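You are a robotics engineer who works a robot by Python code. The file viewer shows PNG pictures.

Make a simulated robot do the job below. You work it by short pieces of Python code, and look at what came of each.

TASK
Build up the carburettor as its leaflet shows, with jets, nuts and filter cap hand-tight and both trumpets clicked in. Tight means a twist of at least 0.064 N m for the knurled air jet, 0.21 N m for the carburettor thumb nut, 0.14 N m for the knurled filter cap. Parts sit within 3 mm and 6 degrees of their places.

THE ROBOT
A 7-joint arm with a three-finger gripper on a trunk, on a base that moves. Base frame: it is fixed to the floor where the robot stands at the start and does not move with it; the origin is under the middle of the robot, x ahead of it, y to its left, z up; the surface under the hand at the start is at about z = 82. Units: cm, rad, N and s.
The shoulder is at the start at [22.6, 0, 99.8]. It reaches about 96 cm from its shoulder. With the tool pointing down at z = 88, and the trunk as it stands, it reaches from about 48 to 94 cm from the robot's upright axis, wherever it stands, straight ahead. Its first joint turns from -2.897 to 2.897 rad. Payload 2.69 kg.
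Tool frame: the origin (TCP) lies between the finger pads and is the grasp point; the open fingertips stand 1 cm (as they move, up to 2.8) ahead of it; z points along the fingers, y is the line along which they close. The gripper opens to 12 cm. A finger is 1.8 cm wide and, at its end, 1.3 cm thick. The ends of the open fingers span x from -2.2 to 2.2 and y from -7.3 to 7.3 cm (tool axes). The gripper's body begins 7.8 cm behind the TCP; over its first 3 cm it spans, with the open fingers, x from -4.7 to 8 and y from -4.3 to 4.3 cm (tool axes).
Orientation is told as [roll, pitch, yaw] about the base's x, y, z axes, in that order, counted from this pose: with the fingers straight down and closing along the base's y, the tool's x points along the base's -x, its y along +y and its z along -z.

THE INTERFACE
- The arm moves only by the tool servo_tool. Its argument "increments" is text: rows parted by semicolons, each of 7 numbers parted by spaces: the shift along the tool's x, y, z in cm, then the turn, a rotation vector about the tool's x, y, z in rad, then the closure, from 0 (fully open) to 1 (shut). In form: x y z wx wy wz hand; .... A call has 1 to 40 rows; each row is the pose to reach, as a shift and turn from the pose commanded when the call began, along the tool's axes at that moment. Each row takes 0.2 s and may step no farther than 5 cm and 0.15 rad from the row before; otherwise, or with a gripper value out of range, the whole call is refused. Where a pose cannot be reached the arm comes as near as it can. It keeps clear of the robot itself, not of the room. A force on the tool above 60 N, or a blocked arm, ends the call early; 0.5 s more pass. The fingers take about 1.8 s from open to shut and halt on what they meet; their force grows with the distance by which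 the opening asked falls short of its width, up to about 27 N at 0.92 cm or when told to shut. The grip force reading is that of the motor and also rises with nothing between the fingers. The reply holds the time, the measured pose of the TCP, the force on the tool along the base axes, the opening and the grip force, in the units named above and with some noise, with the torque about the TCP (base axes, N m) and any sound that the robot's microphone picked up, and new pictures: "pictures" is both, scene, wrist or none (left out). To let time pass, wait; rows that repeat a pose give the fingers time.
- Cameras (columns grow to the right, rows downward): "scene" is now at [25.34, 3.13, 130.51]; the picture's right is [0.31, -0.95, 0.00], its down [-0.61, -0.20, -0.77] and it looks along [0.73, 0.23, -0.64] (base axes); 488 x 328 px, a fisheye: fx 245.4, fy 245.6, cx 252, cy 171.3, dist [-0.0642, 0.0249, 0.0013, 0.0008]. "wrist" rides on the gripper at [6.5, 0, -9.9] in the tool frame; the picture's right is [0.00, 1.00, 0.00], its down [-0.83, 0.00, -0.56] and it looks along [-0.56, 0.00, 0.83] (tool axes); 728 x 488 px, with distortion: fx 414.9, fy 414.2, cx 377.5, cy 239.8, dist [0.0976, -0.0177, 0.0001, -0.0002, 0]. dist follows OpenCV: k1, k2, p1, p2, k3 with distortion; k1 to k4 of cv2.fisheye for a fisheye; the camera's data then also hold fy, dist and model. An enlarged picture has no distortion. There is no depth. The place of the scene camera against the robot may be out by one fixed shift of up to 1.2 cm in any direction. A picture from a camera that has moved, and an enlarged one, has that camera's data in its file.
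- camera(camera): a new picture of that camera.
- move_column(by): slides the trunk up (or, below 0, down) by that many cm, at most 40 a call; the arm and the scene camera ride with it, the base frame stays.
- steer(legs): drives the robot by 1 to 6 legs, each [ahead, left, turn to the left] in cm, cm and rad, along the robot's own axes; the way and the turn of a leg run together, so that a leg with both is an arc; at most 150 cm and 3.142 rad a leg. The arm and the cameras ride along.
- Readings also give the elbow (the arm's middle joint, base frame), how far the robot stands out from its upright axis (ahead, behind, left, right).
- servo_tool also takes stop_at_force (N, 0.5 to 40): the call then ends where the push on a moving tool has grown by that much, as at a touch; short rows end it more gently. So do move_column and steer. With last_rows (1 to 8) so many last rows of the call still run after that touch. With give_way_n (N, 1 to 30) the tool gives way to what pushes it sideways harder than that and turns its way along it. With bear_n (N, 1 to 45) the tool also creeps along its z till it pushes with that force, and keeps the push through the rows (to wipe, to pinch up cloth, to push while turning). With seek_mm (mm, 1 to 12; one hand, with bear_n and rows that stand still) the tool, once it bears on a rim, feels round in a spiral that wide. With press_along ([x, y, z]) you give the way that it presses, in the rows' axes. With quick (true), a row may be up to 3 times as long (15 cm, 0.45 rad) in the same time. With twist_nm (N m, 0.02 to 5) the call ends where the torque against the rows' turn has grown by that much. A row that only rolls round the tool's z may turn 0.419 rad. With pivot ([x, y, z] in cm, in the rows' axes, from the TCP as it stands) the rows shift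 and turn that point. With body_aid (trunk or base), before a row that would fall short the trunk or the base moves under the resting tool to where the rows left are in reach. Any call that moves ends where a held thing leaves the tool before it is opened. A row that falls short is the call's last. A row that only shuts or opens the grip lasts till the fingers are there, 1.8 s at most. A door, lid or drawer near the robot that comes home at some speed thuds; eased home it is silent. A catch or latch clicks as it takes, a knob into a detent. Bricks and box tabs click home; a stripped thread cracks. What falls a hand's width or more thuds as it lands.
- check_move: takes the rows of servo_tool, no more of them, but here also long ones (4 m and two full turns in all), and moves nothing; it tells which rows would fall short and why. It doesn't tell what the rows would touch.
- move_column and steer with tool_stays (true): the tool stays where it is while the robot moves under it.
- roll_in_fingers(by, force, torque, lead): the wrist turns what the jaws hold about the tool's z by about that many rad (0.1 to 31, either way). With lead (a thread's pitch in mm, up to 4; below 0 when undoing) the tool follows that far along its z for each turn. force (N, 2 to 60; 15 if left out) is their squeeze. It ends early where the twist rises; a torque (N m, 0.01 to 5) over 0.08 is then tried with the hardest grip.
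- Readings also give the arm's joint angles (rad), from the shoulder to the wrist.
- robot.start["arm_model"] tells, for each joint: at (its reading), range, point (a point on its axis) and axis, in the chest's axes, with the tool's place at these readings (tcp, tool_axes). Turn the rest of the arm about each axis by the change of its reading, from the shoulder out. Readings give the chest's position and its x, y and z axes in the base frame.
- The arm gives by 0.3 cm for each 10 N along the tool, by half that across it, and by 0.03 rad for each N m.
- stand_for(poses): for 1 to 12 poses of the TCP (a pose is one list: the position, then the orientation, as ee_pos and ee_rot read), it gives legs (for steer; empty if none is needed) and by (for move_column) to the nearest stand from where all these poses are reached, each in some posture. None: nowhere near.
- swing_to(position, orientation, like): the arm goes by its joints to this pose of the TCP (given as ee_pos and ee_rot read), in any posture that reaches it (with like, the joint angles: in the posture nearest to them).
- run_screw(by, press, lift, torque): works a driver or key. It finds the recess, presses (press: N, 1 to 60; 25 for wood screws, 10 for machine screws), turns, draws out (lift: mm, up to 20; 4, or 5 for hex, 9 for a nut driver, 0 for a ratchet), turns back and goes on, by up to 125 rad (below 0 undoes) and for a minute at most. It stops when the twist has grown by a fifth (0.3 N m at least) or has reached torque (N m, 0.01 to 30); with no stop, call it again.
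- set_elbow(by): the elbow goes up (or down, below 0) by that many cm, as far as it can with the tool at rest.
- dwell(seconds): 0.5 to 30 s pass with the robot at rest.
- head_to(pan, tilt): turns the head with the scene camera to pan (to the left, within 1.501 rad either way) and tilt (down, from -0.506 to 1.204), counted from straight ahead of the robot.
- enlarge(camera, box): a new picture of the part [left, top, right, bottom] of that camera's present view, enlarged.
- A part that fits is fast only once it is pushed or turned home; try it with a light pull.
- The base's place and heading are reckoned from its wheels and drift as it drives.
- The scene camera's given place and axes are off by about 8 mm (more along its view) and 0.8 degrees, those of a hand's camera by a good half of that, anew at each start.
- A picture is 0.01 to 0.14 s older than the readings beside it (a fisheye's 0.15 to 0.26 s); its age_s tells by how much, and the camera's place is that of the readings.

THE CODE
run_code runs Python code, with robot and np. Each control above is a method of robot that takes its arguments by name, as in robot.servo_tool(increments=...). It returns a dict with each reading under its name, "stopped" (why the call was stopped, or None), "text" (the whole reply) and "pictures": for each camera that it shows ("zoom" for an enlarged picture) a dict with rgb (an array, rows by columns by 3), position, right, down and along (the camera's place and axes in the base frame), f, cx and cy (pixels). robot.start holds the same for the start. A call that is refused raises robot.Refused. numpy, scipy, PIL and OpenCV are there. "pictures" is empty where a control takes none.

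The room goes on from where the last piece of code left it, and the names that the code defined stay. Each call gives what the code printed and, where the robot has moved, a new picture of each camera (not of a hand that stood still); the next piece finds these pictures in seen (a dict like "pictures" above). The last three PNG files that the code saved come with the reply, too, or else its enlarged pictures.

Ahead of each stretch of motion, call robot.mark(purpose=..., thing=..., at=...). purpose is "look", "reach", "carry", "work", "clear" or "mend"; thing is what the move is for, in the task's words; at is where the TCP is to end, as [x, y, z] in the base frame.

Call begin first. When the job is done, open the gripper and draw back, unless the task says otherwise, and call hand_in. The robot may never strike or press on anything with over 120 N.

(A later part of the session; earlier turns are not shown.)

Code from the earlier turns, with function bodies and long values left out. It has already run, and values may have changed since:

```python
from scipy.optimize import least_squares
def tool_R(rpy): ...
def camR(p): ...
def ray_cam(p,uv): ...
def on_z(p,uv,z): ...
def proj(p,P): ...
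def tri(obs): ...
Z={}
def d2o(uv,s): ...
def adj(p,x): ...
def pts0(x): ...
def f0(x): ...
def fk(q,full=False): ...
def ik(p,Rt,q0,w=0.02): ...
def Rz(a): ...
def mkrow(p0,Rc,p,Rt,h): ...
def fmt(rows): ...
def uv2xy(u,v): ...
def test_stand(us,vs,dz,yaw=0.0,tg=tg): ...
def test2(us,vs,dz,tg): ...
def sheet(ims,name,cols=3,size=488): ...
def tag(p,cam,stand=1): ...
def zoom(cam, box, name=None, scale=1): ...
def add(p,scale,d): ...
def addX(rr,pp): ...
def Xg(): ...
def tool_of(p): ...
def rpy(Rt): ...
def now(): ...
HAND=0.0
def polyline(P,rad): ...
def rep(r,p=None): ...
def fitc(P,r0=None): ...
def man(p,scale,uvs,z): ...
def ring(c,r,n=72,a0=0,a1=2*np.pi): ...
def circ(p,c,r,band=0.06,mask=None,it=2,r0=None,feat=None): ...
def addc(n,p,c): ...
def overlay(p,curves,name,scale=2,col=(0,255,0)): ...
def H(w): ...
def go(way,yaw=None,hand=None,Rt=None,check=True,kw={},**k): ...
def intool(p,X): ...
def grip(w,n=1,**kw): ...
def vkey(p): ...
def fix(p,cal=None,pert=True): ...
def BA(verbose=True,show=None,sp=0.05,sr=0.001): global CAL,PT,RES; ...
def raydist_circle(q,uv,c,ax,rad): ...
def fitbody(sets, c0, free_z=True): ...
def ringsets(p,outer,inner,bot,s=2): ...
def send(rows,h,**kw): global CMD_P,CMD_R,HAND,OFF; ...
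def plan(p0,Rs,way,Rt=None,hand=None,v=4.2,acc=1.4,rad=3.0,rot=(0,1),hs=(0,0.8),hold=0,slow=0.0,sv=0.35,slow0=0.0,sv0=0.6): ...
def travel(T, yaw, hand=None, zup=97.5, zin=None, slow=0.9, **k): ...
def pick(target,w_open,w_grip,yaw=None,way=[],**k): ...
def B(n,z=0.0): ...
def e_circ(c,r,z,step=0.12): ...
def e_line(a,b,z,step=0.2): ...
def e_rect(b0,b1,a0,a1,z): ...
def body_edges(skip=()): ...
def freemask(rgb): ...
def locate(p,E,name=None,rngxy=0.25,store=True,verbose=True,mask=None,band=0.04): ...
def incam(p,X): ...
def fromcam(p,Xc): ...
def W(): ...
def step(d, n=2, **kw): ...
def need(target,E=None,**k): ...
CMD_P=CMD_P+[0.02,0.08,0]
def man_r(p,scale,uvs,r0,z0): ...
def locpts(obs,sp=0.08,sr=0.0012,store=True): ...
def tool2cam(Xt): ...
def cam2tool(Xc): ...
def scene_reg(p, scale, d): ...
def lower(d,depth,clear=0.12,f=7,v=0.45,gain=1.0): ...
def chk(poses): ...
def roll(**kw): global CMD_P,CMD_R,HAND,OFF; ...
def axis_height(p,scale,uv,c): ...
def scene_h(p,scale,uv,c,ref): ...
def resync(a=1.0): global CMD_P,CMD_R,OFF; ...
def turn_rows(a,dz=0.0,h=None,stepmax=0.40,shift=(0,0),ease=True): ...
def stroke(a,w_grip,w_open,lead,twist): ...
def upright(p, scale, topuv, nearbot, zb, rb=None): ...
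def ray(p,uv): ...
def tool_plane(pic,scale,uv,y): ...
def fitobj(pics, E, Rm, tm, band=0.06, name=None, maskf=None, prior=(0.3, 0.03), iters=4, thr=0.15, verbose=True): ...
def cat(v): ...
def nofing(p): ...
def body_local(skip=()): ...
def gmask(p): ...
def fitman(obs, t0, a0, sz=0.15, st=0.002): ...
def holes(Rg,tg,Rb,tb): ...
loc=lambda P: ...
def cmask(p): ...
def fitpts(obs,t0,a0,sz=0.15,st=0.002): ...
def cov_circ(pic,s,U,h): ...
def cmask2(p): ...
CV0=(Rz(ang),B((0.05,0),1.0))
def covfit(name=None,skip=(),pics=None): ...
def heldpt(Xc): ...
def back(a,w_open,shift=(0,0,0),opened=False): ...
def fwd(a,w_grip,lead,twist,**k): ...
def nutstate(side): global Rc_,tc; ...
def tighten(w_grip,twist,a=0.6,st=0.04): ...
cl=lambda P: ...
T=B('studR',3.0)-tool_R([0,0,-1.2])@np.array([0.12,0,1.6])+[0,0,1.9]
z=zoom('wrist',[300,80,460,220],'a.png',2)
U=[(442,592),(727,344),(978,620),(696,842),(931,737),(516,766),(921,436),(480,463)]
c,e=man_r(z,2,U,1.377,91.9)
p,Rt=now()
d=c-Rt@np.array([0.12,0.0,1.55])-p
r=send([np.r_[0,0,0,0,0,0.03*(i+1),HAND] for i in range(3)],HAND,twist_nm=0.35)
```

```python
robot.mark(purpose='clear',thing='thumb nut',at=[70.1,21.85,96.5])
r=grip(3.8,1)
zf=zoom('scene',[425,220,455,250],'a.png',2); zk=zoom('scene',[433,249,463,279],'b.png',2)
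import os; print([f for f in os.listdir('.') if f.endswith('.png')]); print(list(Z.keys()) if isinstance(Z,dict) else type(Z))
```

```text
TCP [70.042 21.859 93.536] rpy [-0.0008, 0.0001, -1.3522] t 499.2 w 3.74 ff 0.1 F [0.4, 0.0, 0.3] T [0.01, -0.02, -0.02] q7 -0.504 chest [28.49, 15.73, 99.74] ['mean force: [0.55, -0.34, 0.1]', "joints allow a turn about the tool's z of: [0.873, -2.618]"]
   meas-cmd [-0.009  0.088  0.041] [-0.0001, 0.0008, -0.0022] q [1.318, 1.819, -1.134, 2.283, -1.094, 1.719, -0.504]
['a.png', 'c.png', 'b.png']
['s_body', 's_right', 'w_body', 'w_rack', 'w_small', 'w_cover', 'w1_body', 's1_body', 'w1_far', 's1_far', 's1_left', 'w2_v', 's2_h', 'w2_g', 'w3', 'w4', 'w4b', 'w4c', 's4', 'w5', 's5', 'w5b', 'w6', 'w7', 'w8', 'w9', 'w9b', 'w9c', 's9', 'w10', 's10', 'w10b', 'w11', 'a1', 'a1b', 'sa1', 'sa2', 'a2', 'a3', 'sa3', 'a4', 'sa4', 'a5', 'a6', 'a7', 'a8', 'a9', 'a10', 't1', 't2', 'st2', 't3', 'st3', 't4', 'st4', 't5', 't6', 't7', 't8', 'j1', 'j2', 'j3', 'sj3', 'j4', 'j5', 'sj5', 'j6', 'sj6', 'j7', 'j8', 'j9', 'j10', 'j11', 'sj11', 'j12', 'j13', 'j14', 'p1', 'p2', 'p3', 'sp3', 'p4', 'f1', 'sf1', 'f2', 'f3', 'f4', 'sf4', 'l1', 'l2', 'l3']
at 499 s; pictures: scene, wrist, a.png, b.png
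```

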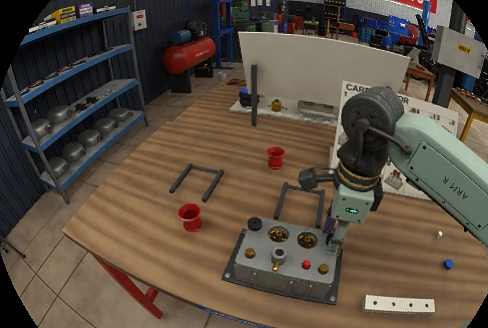

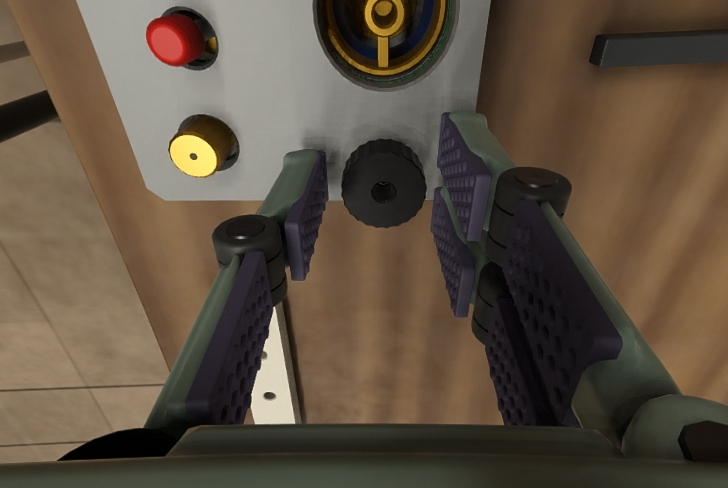

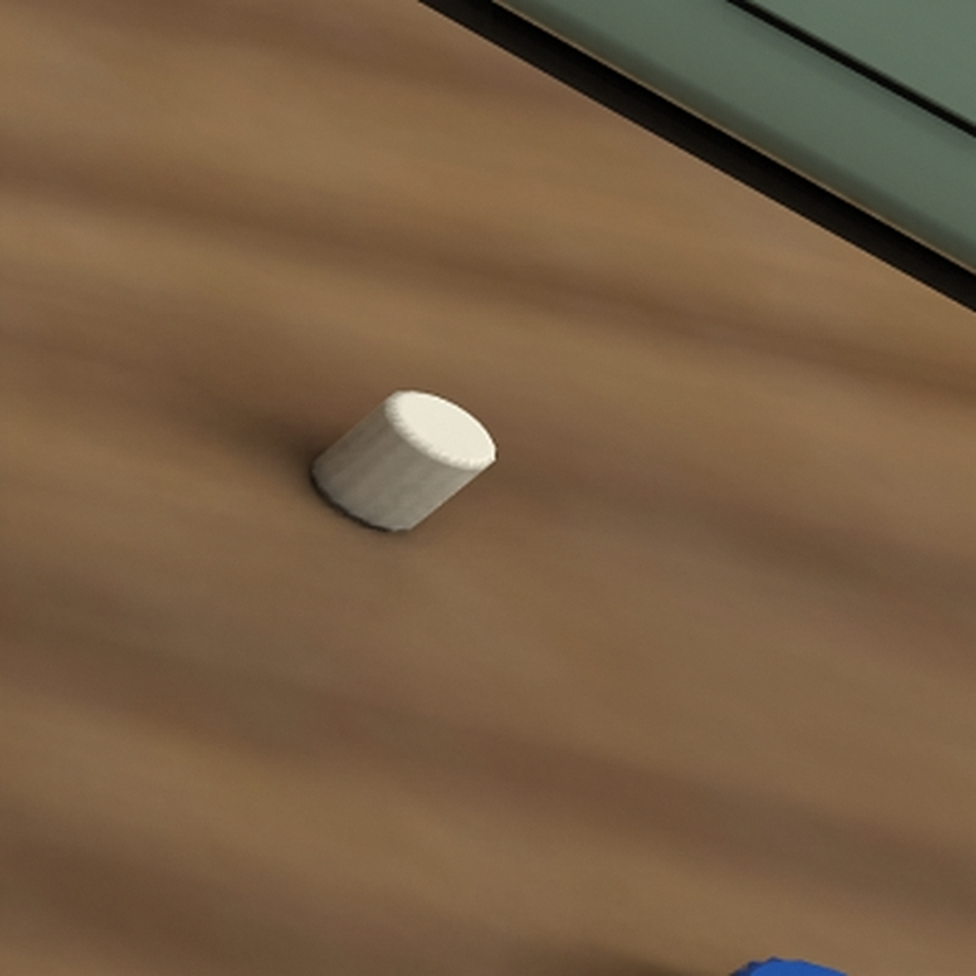

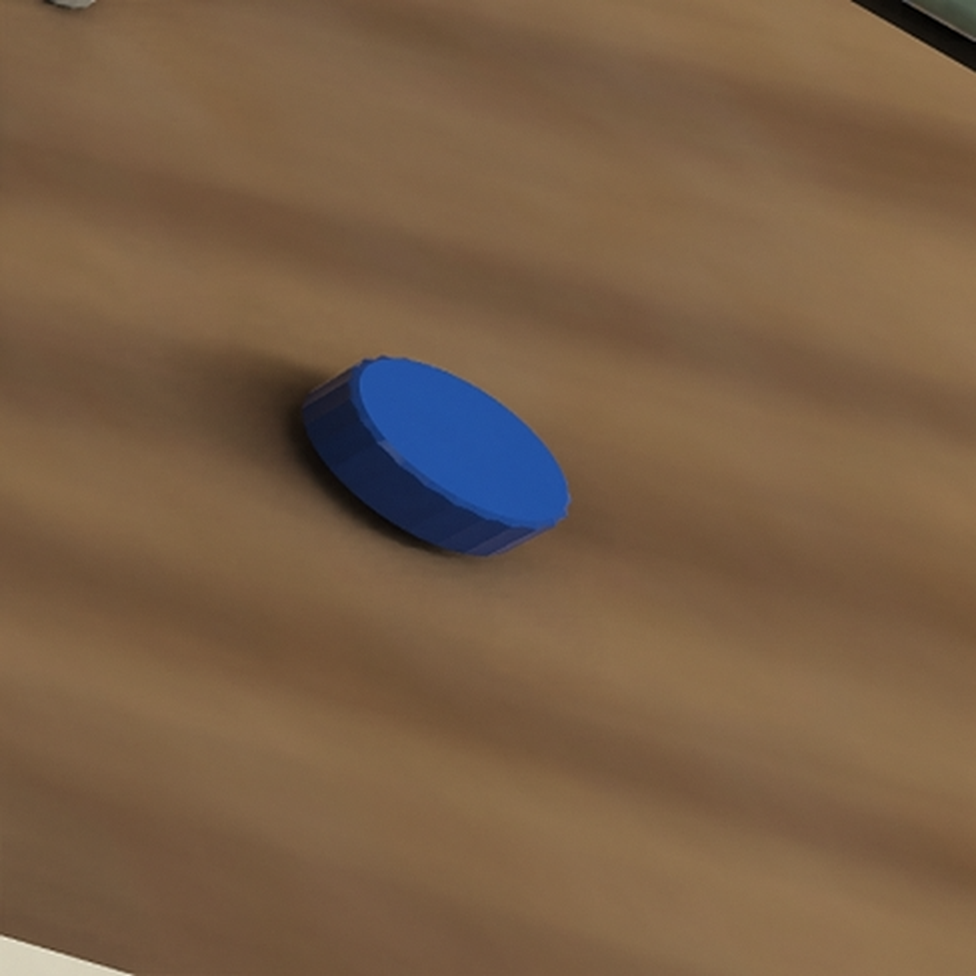

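```python
c,r_,e=man(zf,2,[(385,405),(405,391),(465,410),(496,453),(470,470),(420,452)],84.1); print(c,r_,e)
print(upright(zf,2,[(385,405),(405,391),(465,410),(496,453),(470,470),(420,452)],(345,513),82.0))
T=np.r_[PT['filter'][:2],88.3]
robot.mark(purpose='reach',thing='white filter',at=[float(T[0]),float(T[1]),86.0])
r=travel(T,-1.35,hand=H(2.7),zup=97.0,zin=95.5,slow0=1.2,rad=2.2,hs=(0.3,0.8))
z=zoom('wrist',[320,90,440,200],'a.png',2)
zl=zoom('scene',[330,150,400,195],'b.png',2)
```

```text
[90.721 -8.089 84.1  ] 0.7128634026693593 0.016468339987018965
(array([90.967, -8.239, 83.88 ]), np.float64(0.7163784211623286))
TCP [90.678 -7.858 88.379] rpy [-0.002, -0.0019, -1.3484] t 502.9 w 2.74 ff 0.1 F [-0.4, 1.3, 0.0] T [0.01, 0.0, -0.02] q7 -1.541 chest [28.55, 15.77, 99.85] ["joints allow a turn about the tool's z of: [4.538, -1.396]"]
   meas-cmd [-0.003  0.173  0.079] [-0.0023, 0.0016, 0.0016] q [1.396, 1.745, -1.457, 1.398, -1.419, 1.71, -1.541]
at 503 s; pictures: scene, wrist, a.png, b.png
```

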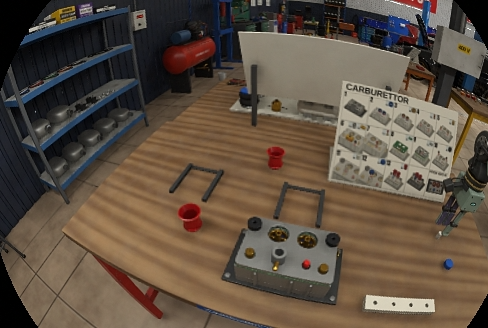

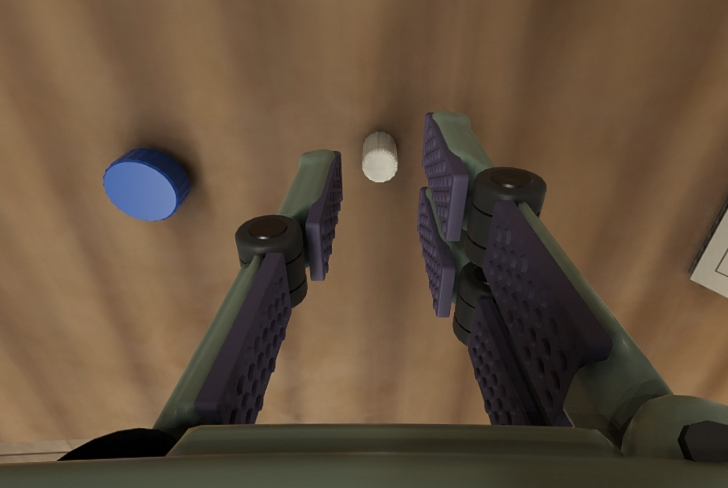

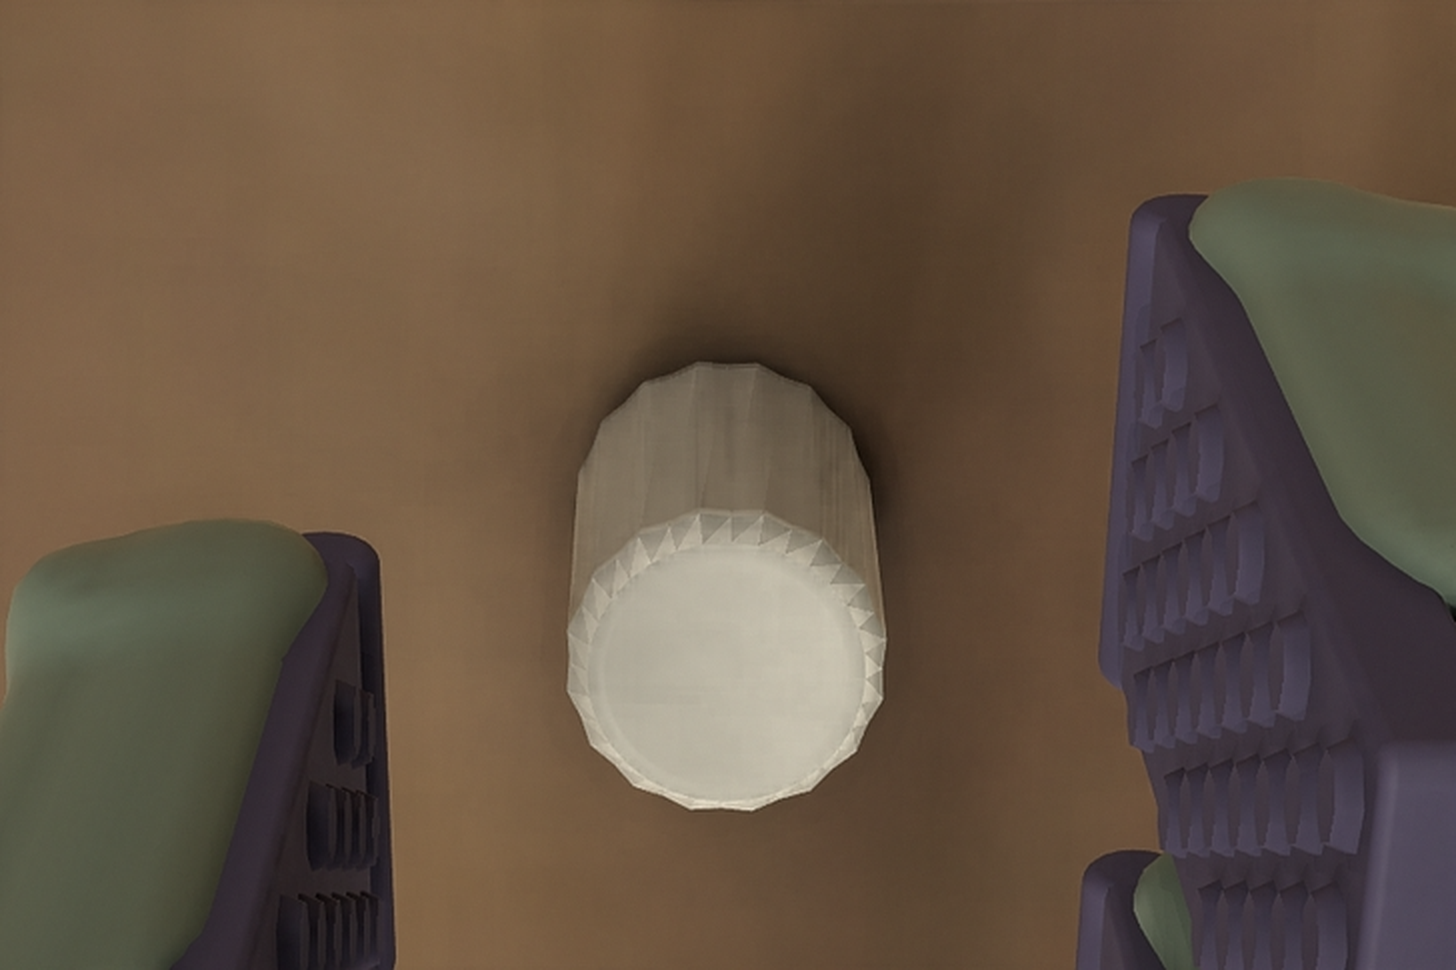

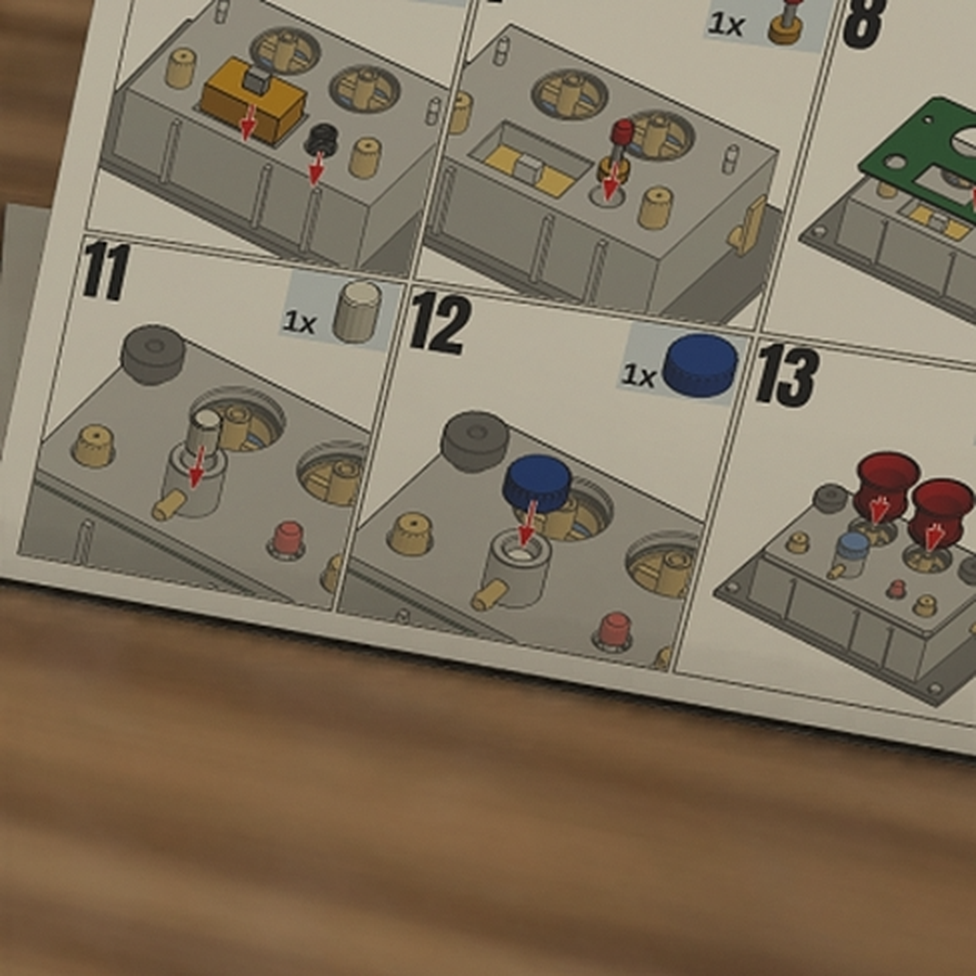

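```python
U=[(567,635),(700,510),(763,512),(886,640),(883,698),(752,811),(692,809),(567,692),(592,577),(860,582),(857,750),(590,745)]
for zb in (82.0,82.1):
    print(upright(z,2,U,(755,363),zb))
for zz in (83.8,84.0): print(man(z,2,U,zz))
w=W(); print('cap',man(w,1,[(103,184),(128,162),(177,198),(160,221),(120,208),(160,172)],83.75))
zk2=zoom('wrist',[85,130,205,235],'b.png',2); WK=W()
```

```text
(array([90.651, -8.109, 83.88 ]), np.float64(0.6999744778322964))
(array([90.642, -8.075, 83.96 ]), np.float64(0.6962161316019422))
(array([90.66 , -8.143, 83.8  ]), np.float64(0.7037328049786677), np.float64(0.002608210182024673))
(array([90.638, -8.058, 84.   ]), np.float64(0.6943369513981273), np.float64(0.002572263370707484))
cap (array([ 81.836, -11.524,  83.75 ]), np.float64(1.310691746542357), np.float64(0.011699455897731581))
at 503 s; pictures: b.png
```

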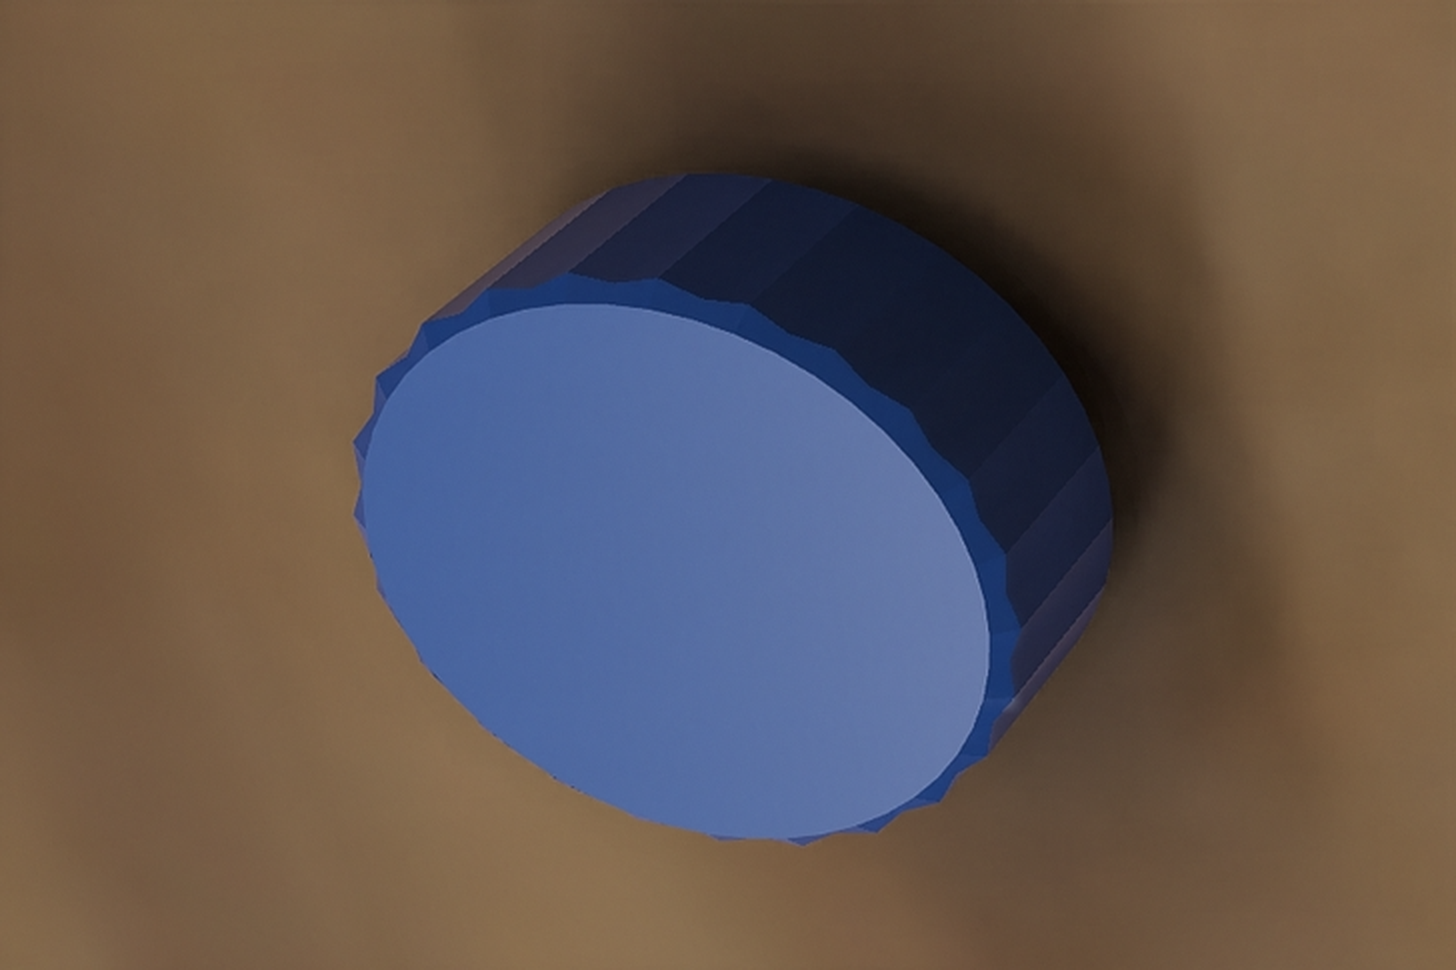

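```python
p,Rt=now(); c=np.array([90.645,-8.09,84.05]); d=c-Rt@np.array([0.12,0.02,1.85])-p; print(d)
r=pick(CMD_P+d,2.7,0.85,way=[CMD_P+[d[0],d[1],-0.8]])
z=zoom('wrist',[325,120,445,230],'a.png',2); zf=zoom('scene',[425,220,455,250],'b.png',2)
```

```text
[-0.023 -0.35  -2.479]
TCP [90.649 -8.211 85.929] rpy [0.0001, -0.0034, -1.3504] t 505.2 w 1.27 ff 9.9 F [0.3, 0.5, 0.4] T [-0.01, 0.0, 0.01] q7 -1.545 chest [28.54, 15.77, 99.85] ['mean force: [0.28, 0.11, 0.0]', "joints allow a turn about the tool's z of: [4.538, -1.396]"]
   meas-cmd [-0.008  0.17   0.108] [-0.0033, -0.0009, -0.0004] q [1.405, 1.714, -1.485, 1.412, -1.443, 1.677, -1.545]
at 505 s; pictures: scene, wrist, a.png, b.png
```

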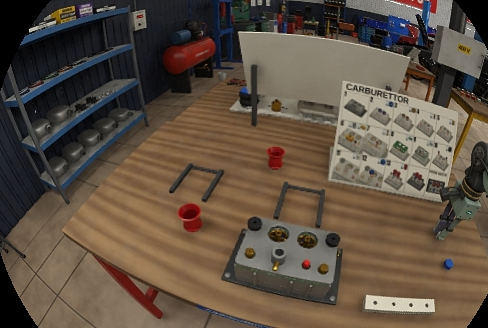

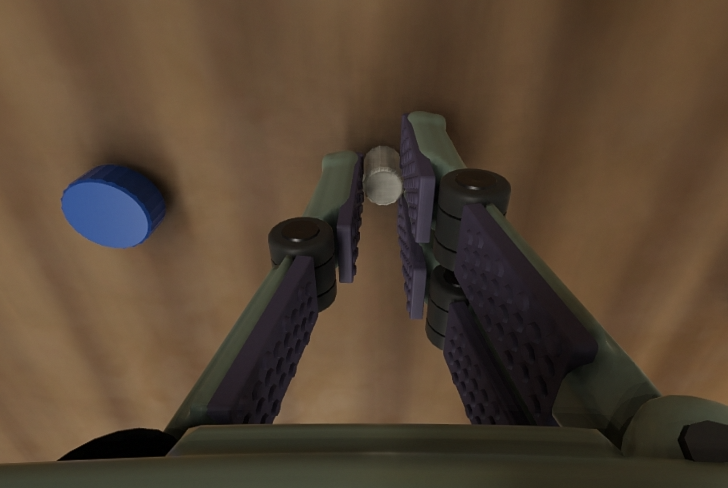

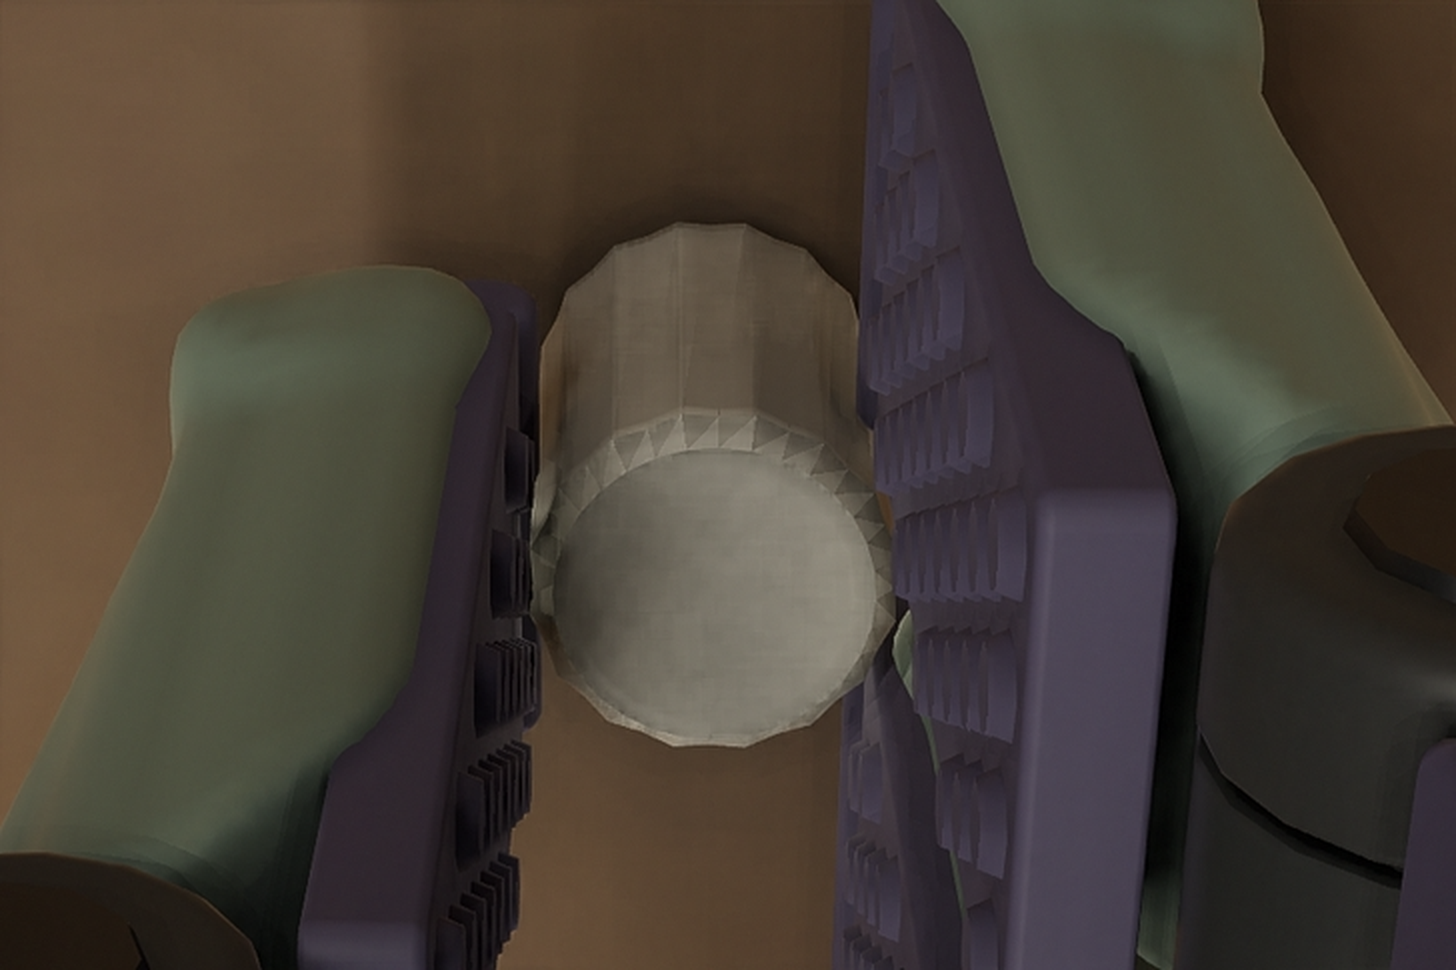

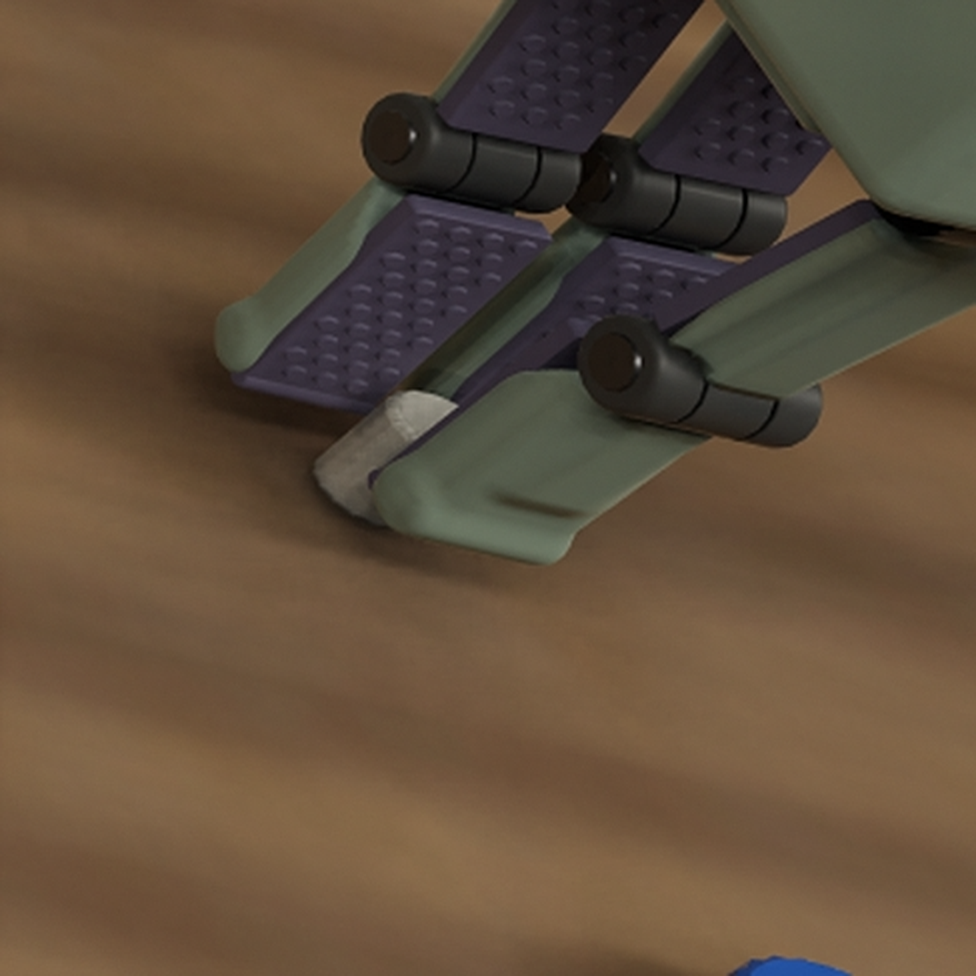

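```python
U=[(530,544),(682,409),(755,410),(893,553),(896,620),(747,747),(674,746),(612,433),(822,438),(815,726),(607,722)]
c,e=man_r(z,2,U,0.70,83.95); p,Rt=now(); FT=Rt.T@(c-p); print(FT,e)
Pn=on_z(fix(z),d2o([(678,224),(746,225)],2),c[2]-1.87); print(Rt.T@(Pn.mean(0)-p), 'expected x',FT[0]+0.7*np.cos(np.pi/16))
FB=FT+[0,0,1.95]; HC=tool2cam(FB)
BOSS=np.array([-3.05,1.6,2.76]); yw=-1.35
T=CV0[0]@BOSS+CV0[1]+[0,0,0.6]-tool_R([0,0,yw])@FB; print(T)
robot.mark(purpose='carry',thing='white filter',at=[float(T[0]),float(T[1]),95.5])
r=travel(T,yw,zup=99.5,zin=99.5,slow0=0.8,rad=3)
z=zoom('wrist',[315,90,455,230],'a.png',2); zc=zoom('scene',[255,225,305,275],'b.png',2)
```

```text
[0.175 0.007 1.894] 0.002746554798903178
[0.849 0.024 3.761] expected x 0.8620014578751006
[62.349 29.451 97.121]
TCP [62.162 29.519 97.162] rpy [-0.0006, -0.0023, -1.3502] t 509.8 w 1.27 ff 10.4 F [-0.4, -0.7, -0.2] T [-0.01, -0.01, -0.02] q7 -0.19 chest [28.55, 15.77, 99.85] ["joints allow a turn about the tool's z of: [0.524, -2.967]"]
   meas-cmd [-0.187  0.068  0.041] [-0.0024, 0.0, -0.0002] q [1.138, 1.953, -0.984, 2.36, -0.888, 1.67, -0.19]
at 510 s; pictures: scene, wrist, a.png, b.png
```

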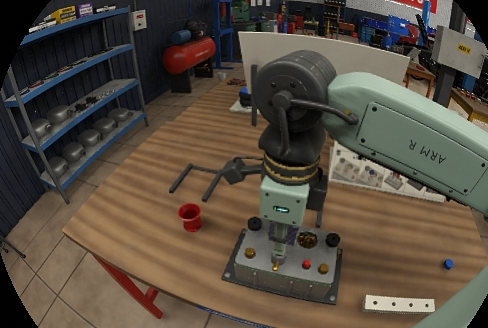

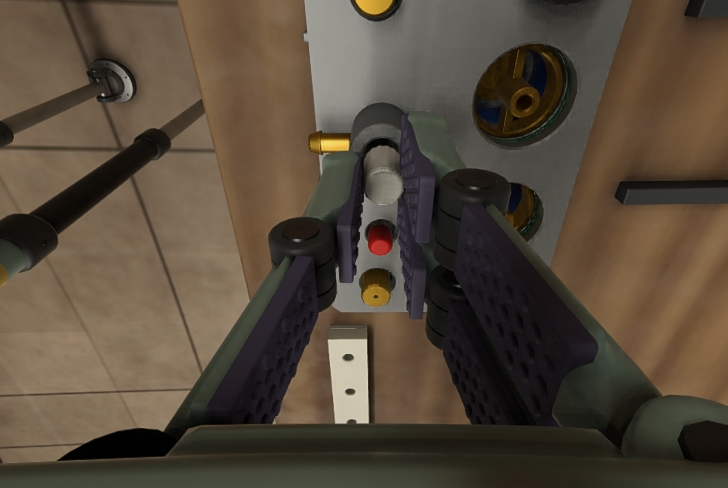

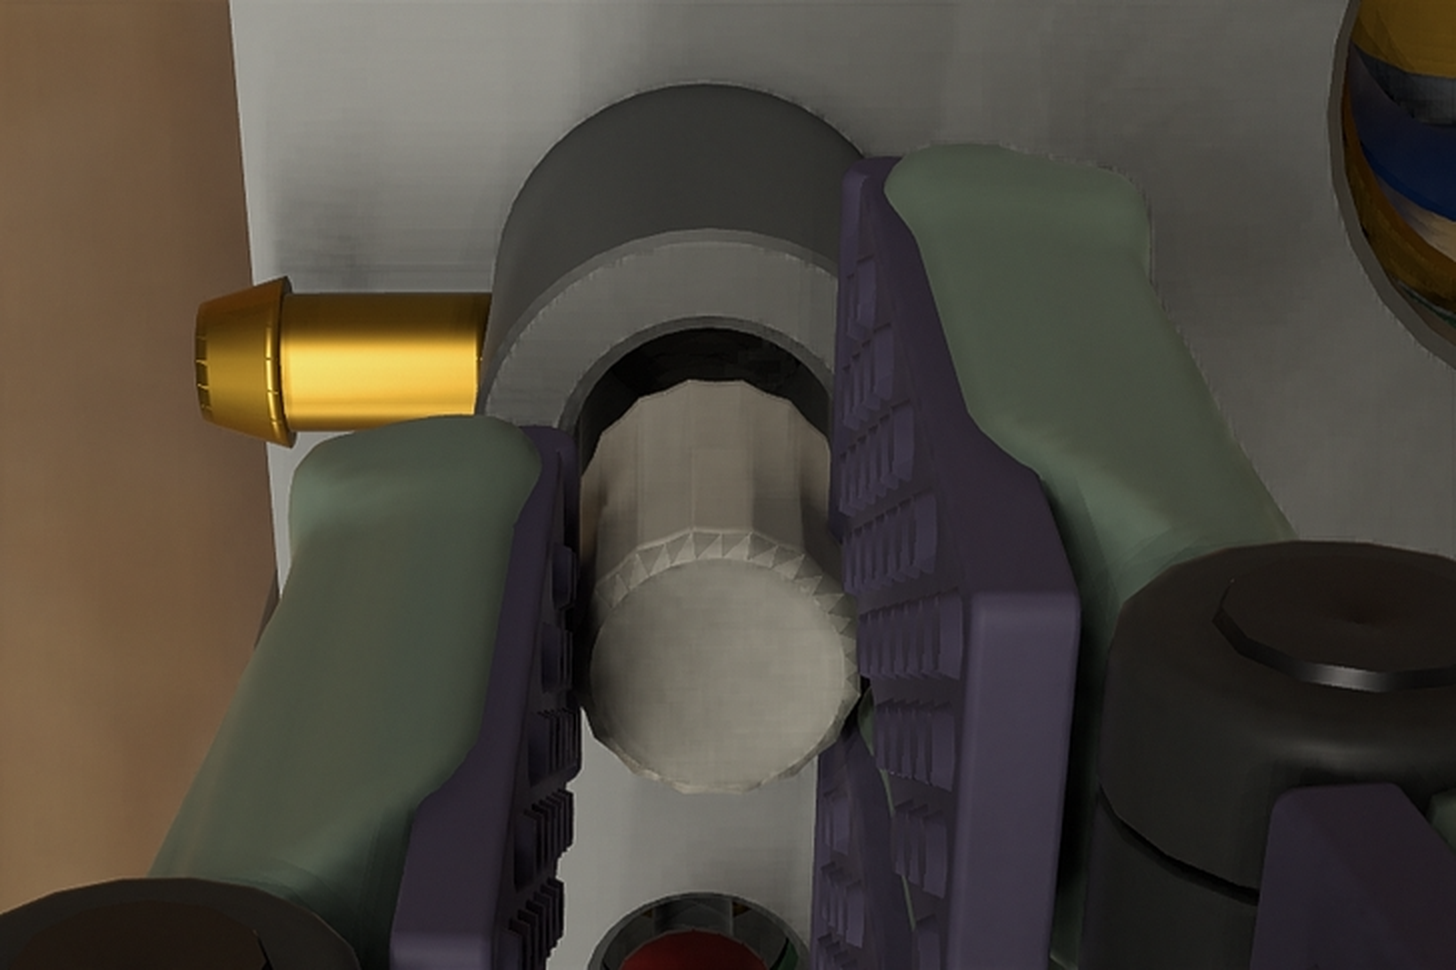

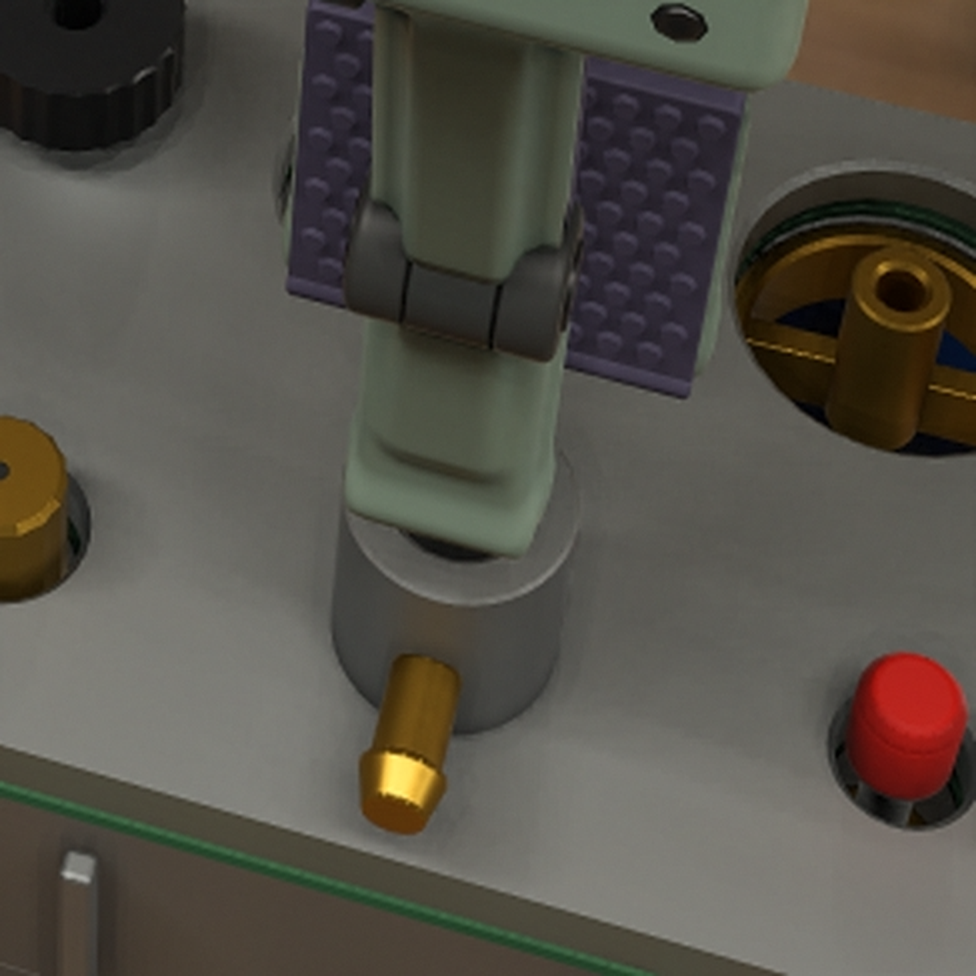

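```python
FMASK=[[(345,145),(402,140),(402,108),(450,108),(515,170),(660,430),(430,430),(405,230),(360,230),(320,430),(160,430),(265,220),(318,148)]]
Rc_,tc=covfit('a.png',skip=('sL','sR','boss','boreL2','boreR2'))
def bossfit(pic,s,Ui,Uo,zt):
    q=fix(pic,pert=False); Pi=on_z(q,d2o(Ui,s),zt-0.1); Po=on_z(q,d2o(Uo,s),zt)
    sol=least_squares(lambda c:np.r_[np.linalg.norm(Pi[:,:2]-c,axis=1)-0.755,np.linalg.norm(Po[:,:2]-c,axis=1)-0.855],B((-3,1.6))[:2]); print('boss',sol.x,sol.fun.round(2)); return np.r_[sol.x,zt]
print('by cover',Rc_@BOSS+tc)
bc_=bossfit(z,2,[(578,410),(610,365),(660,335),(715,327),(775,340),(825,380)],[(560,415),(600,355),(650,325),(715,315),(780,328),(832,365)],tc[2]+2.76)
print('base near',np.linalg.norm(on_z(fix(z,pert=False),d2o((705,83),2),tc[2])[:2]-bc_[:2]))
d=bc_-heldpt(HC); print('need',d)
```

```text
fit t [65.484 28.752 89.89 ] rpy [0.0001, 0.0022, 0.232] {'boreR': (5, 0.047), 'boreL': (62, 0.008), 'jetR': (65, 0.014), 'jetL': (21, 0.007), 'front': (25, 0.003), 'rear': (51, 0.005), 'right': (17, 0.006)}
by cover [62.154 29.609 92.657]
boss [62.16  29.599] [ 0.01  0.   -0.01 -0.01  0.    0.01  0.    0.   -0.   -0.01  0.    0.01]
base near 1.2910679440178867
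need [ 0.03  -0.084 -0.668]
at 510 s; pictures: a.png
```

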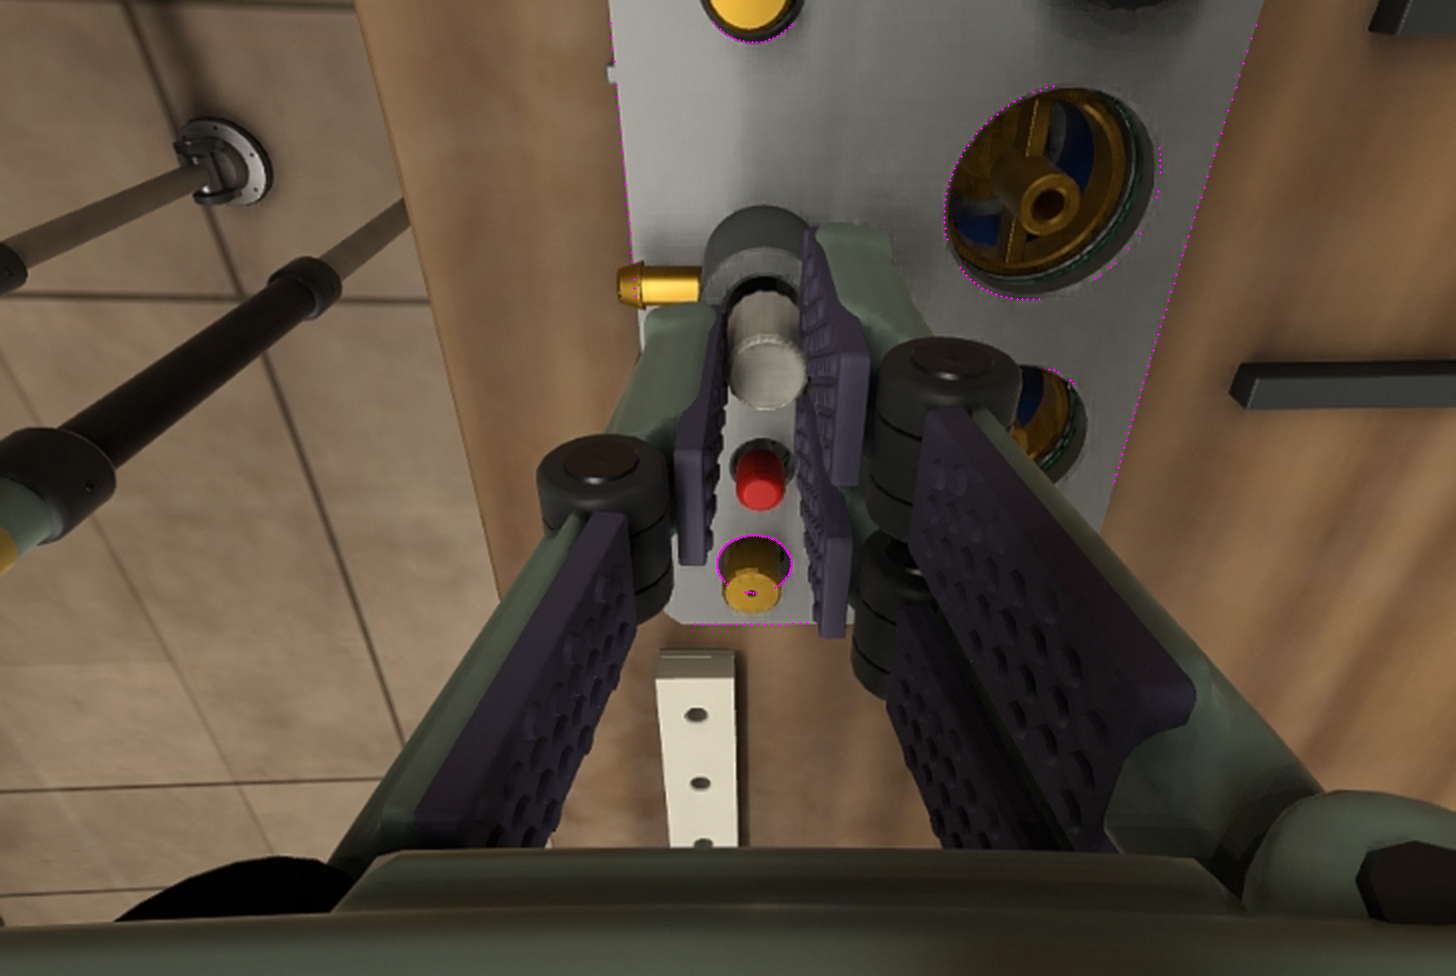

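```python
p0=now()[0]
r=lower(d,1.0,f=3.5,v=0.35,gain=0.9); print(now()[0]-p0)
z=zoom('wrist',[315,90,455,230],'a.png',2)
```

```text
TCP [62.363 29.495 96.573] rpy [-0.0027, -0.0024, -1.3484] t 511.1 w 1.27 ff 9.5 F [-1.5, 0.0, 0.3] T [0.0, 0.0, -0.01] STOPPED: stopped in row 4: the force on the tool changed by as much as was asked; the commanded pose now lies on the row's line, as far along as the tool got q7 -0.192 chest [28.54, 15.77, 99.85] ["joints allow a turn about the tool's z of: [0.524, -2.967]", "stopped in row 4: the force on the tool changed by as much as was asked; the commanded pose now lies on the row's line, as far along as the tool got"]
   meas-cmd [-0.012  0.12   0.038] [-0.003, 0.0021, 0.0016] q [1.14, 1.946, -0.998, 2.368, -0.902, 1.662, -0.192]
[ 0.201 -0.023 -0.589]
at 511 s; pictures: scene, wrist, a.png
```

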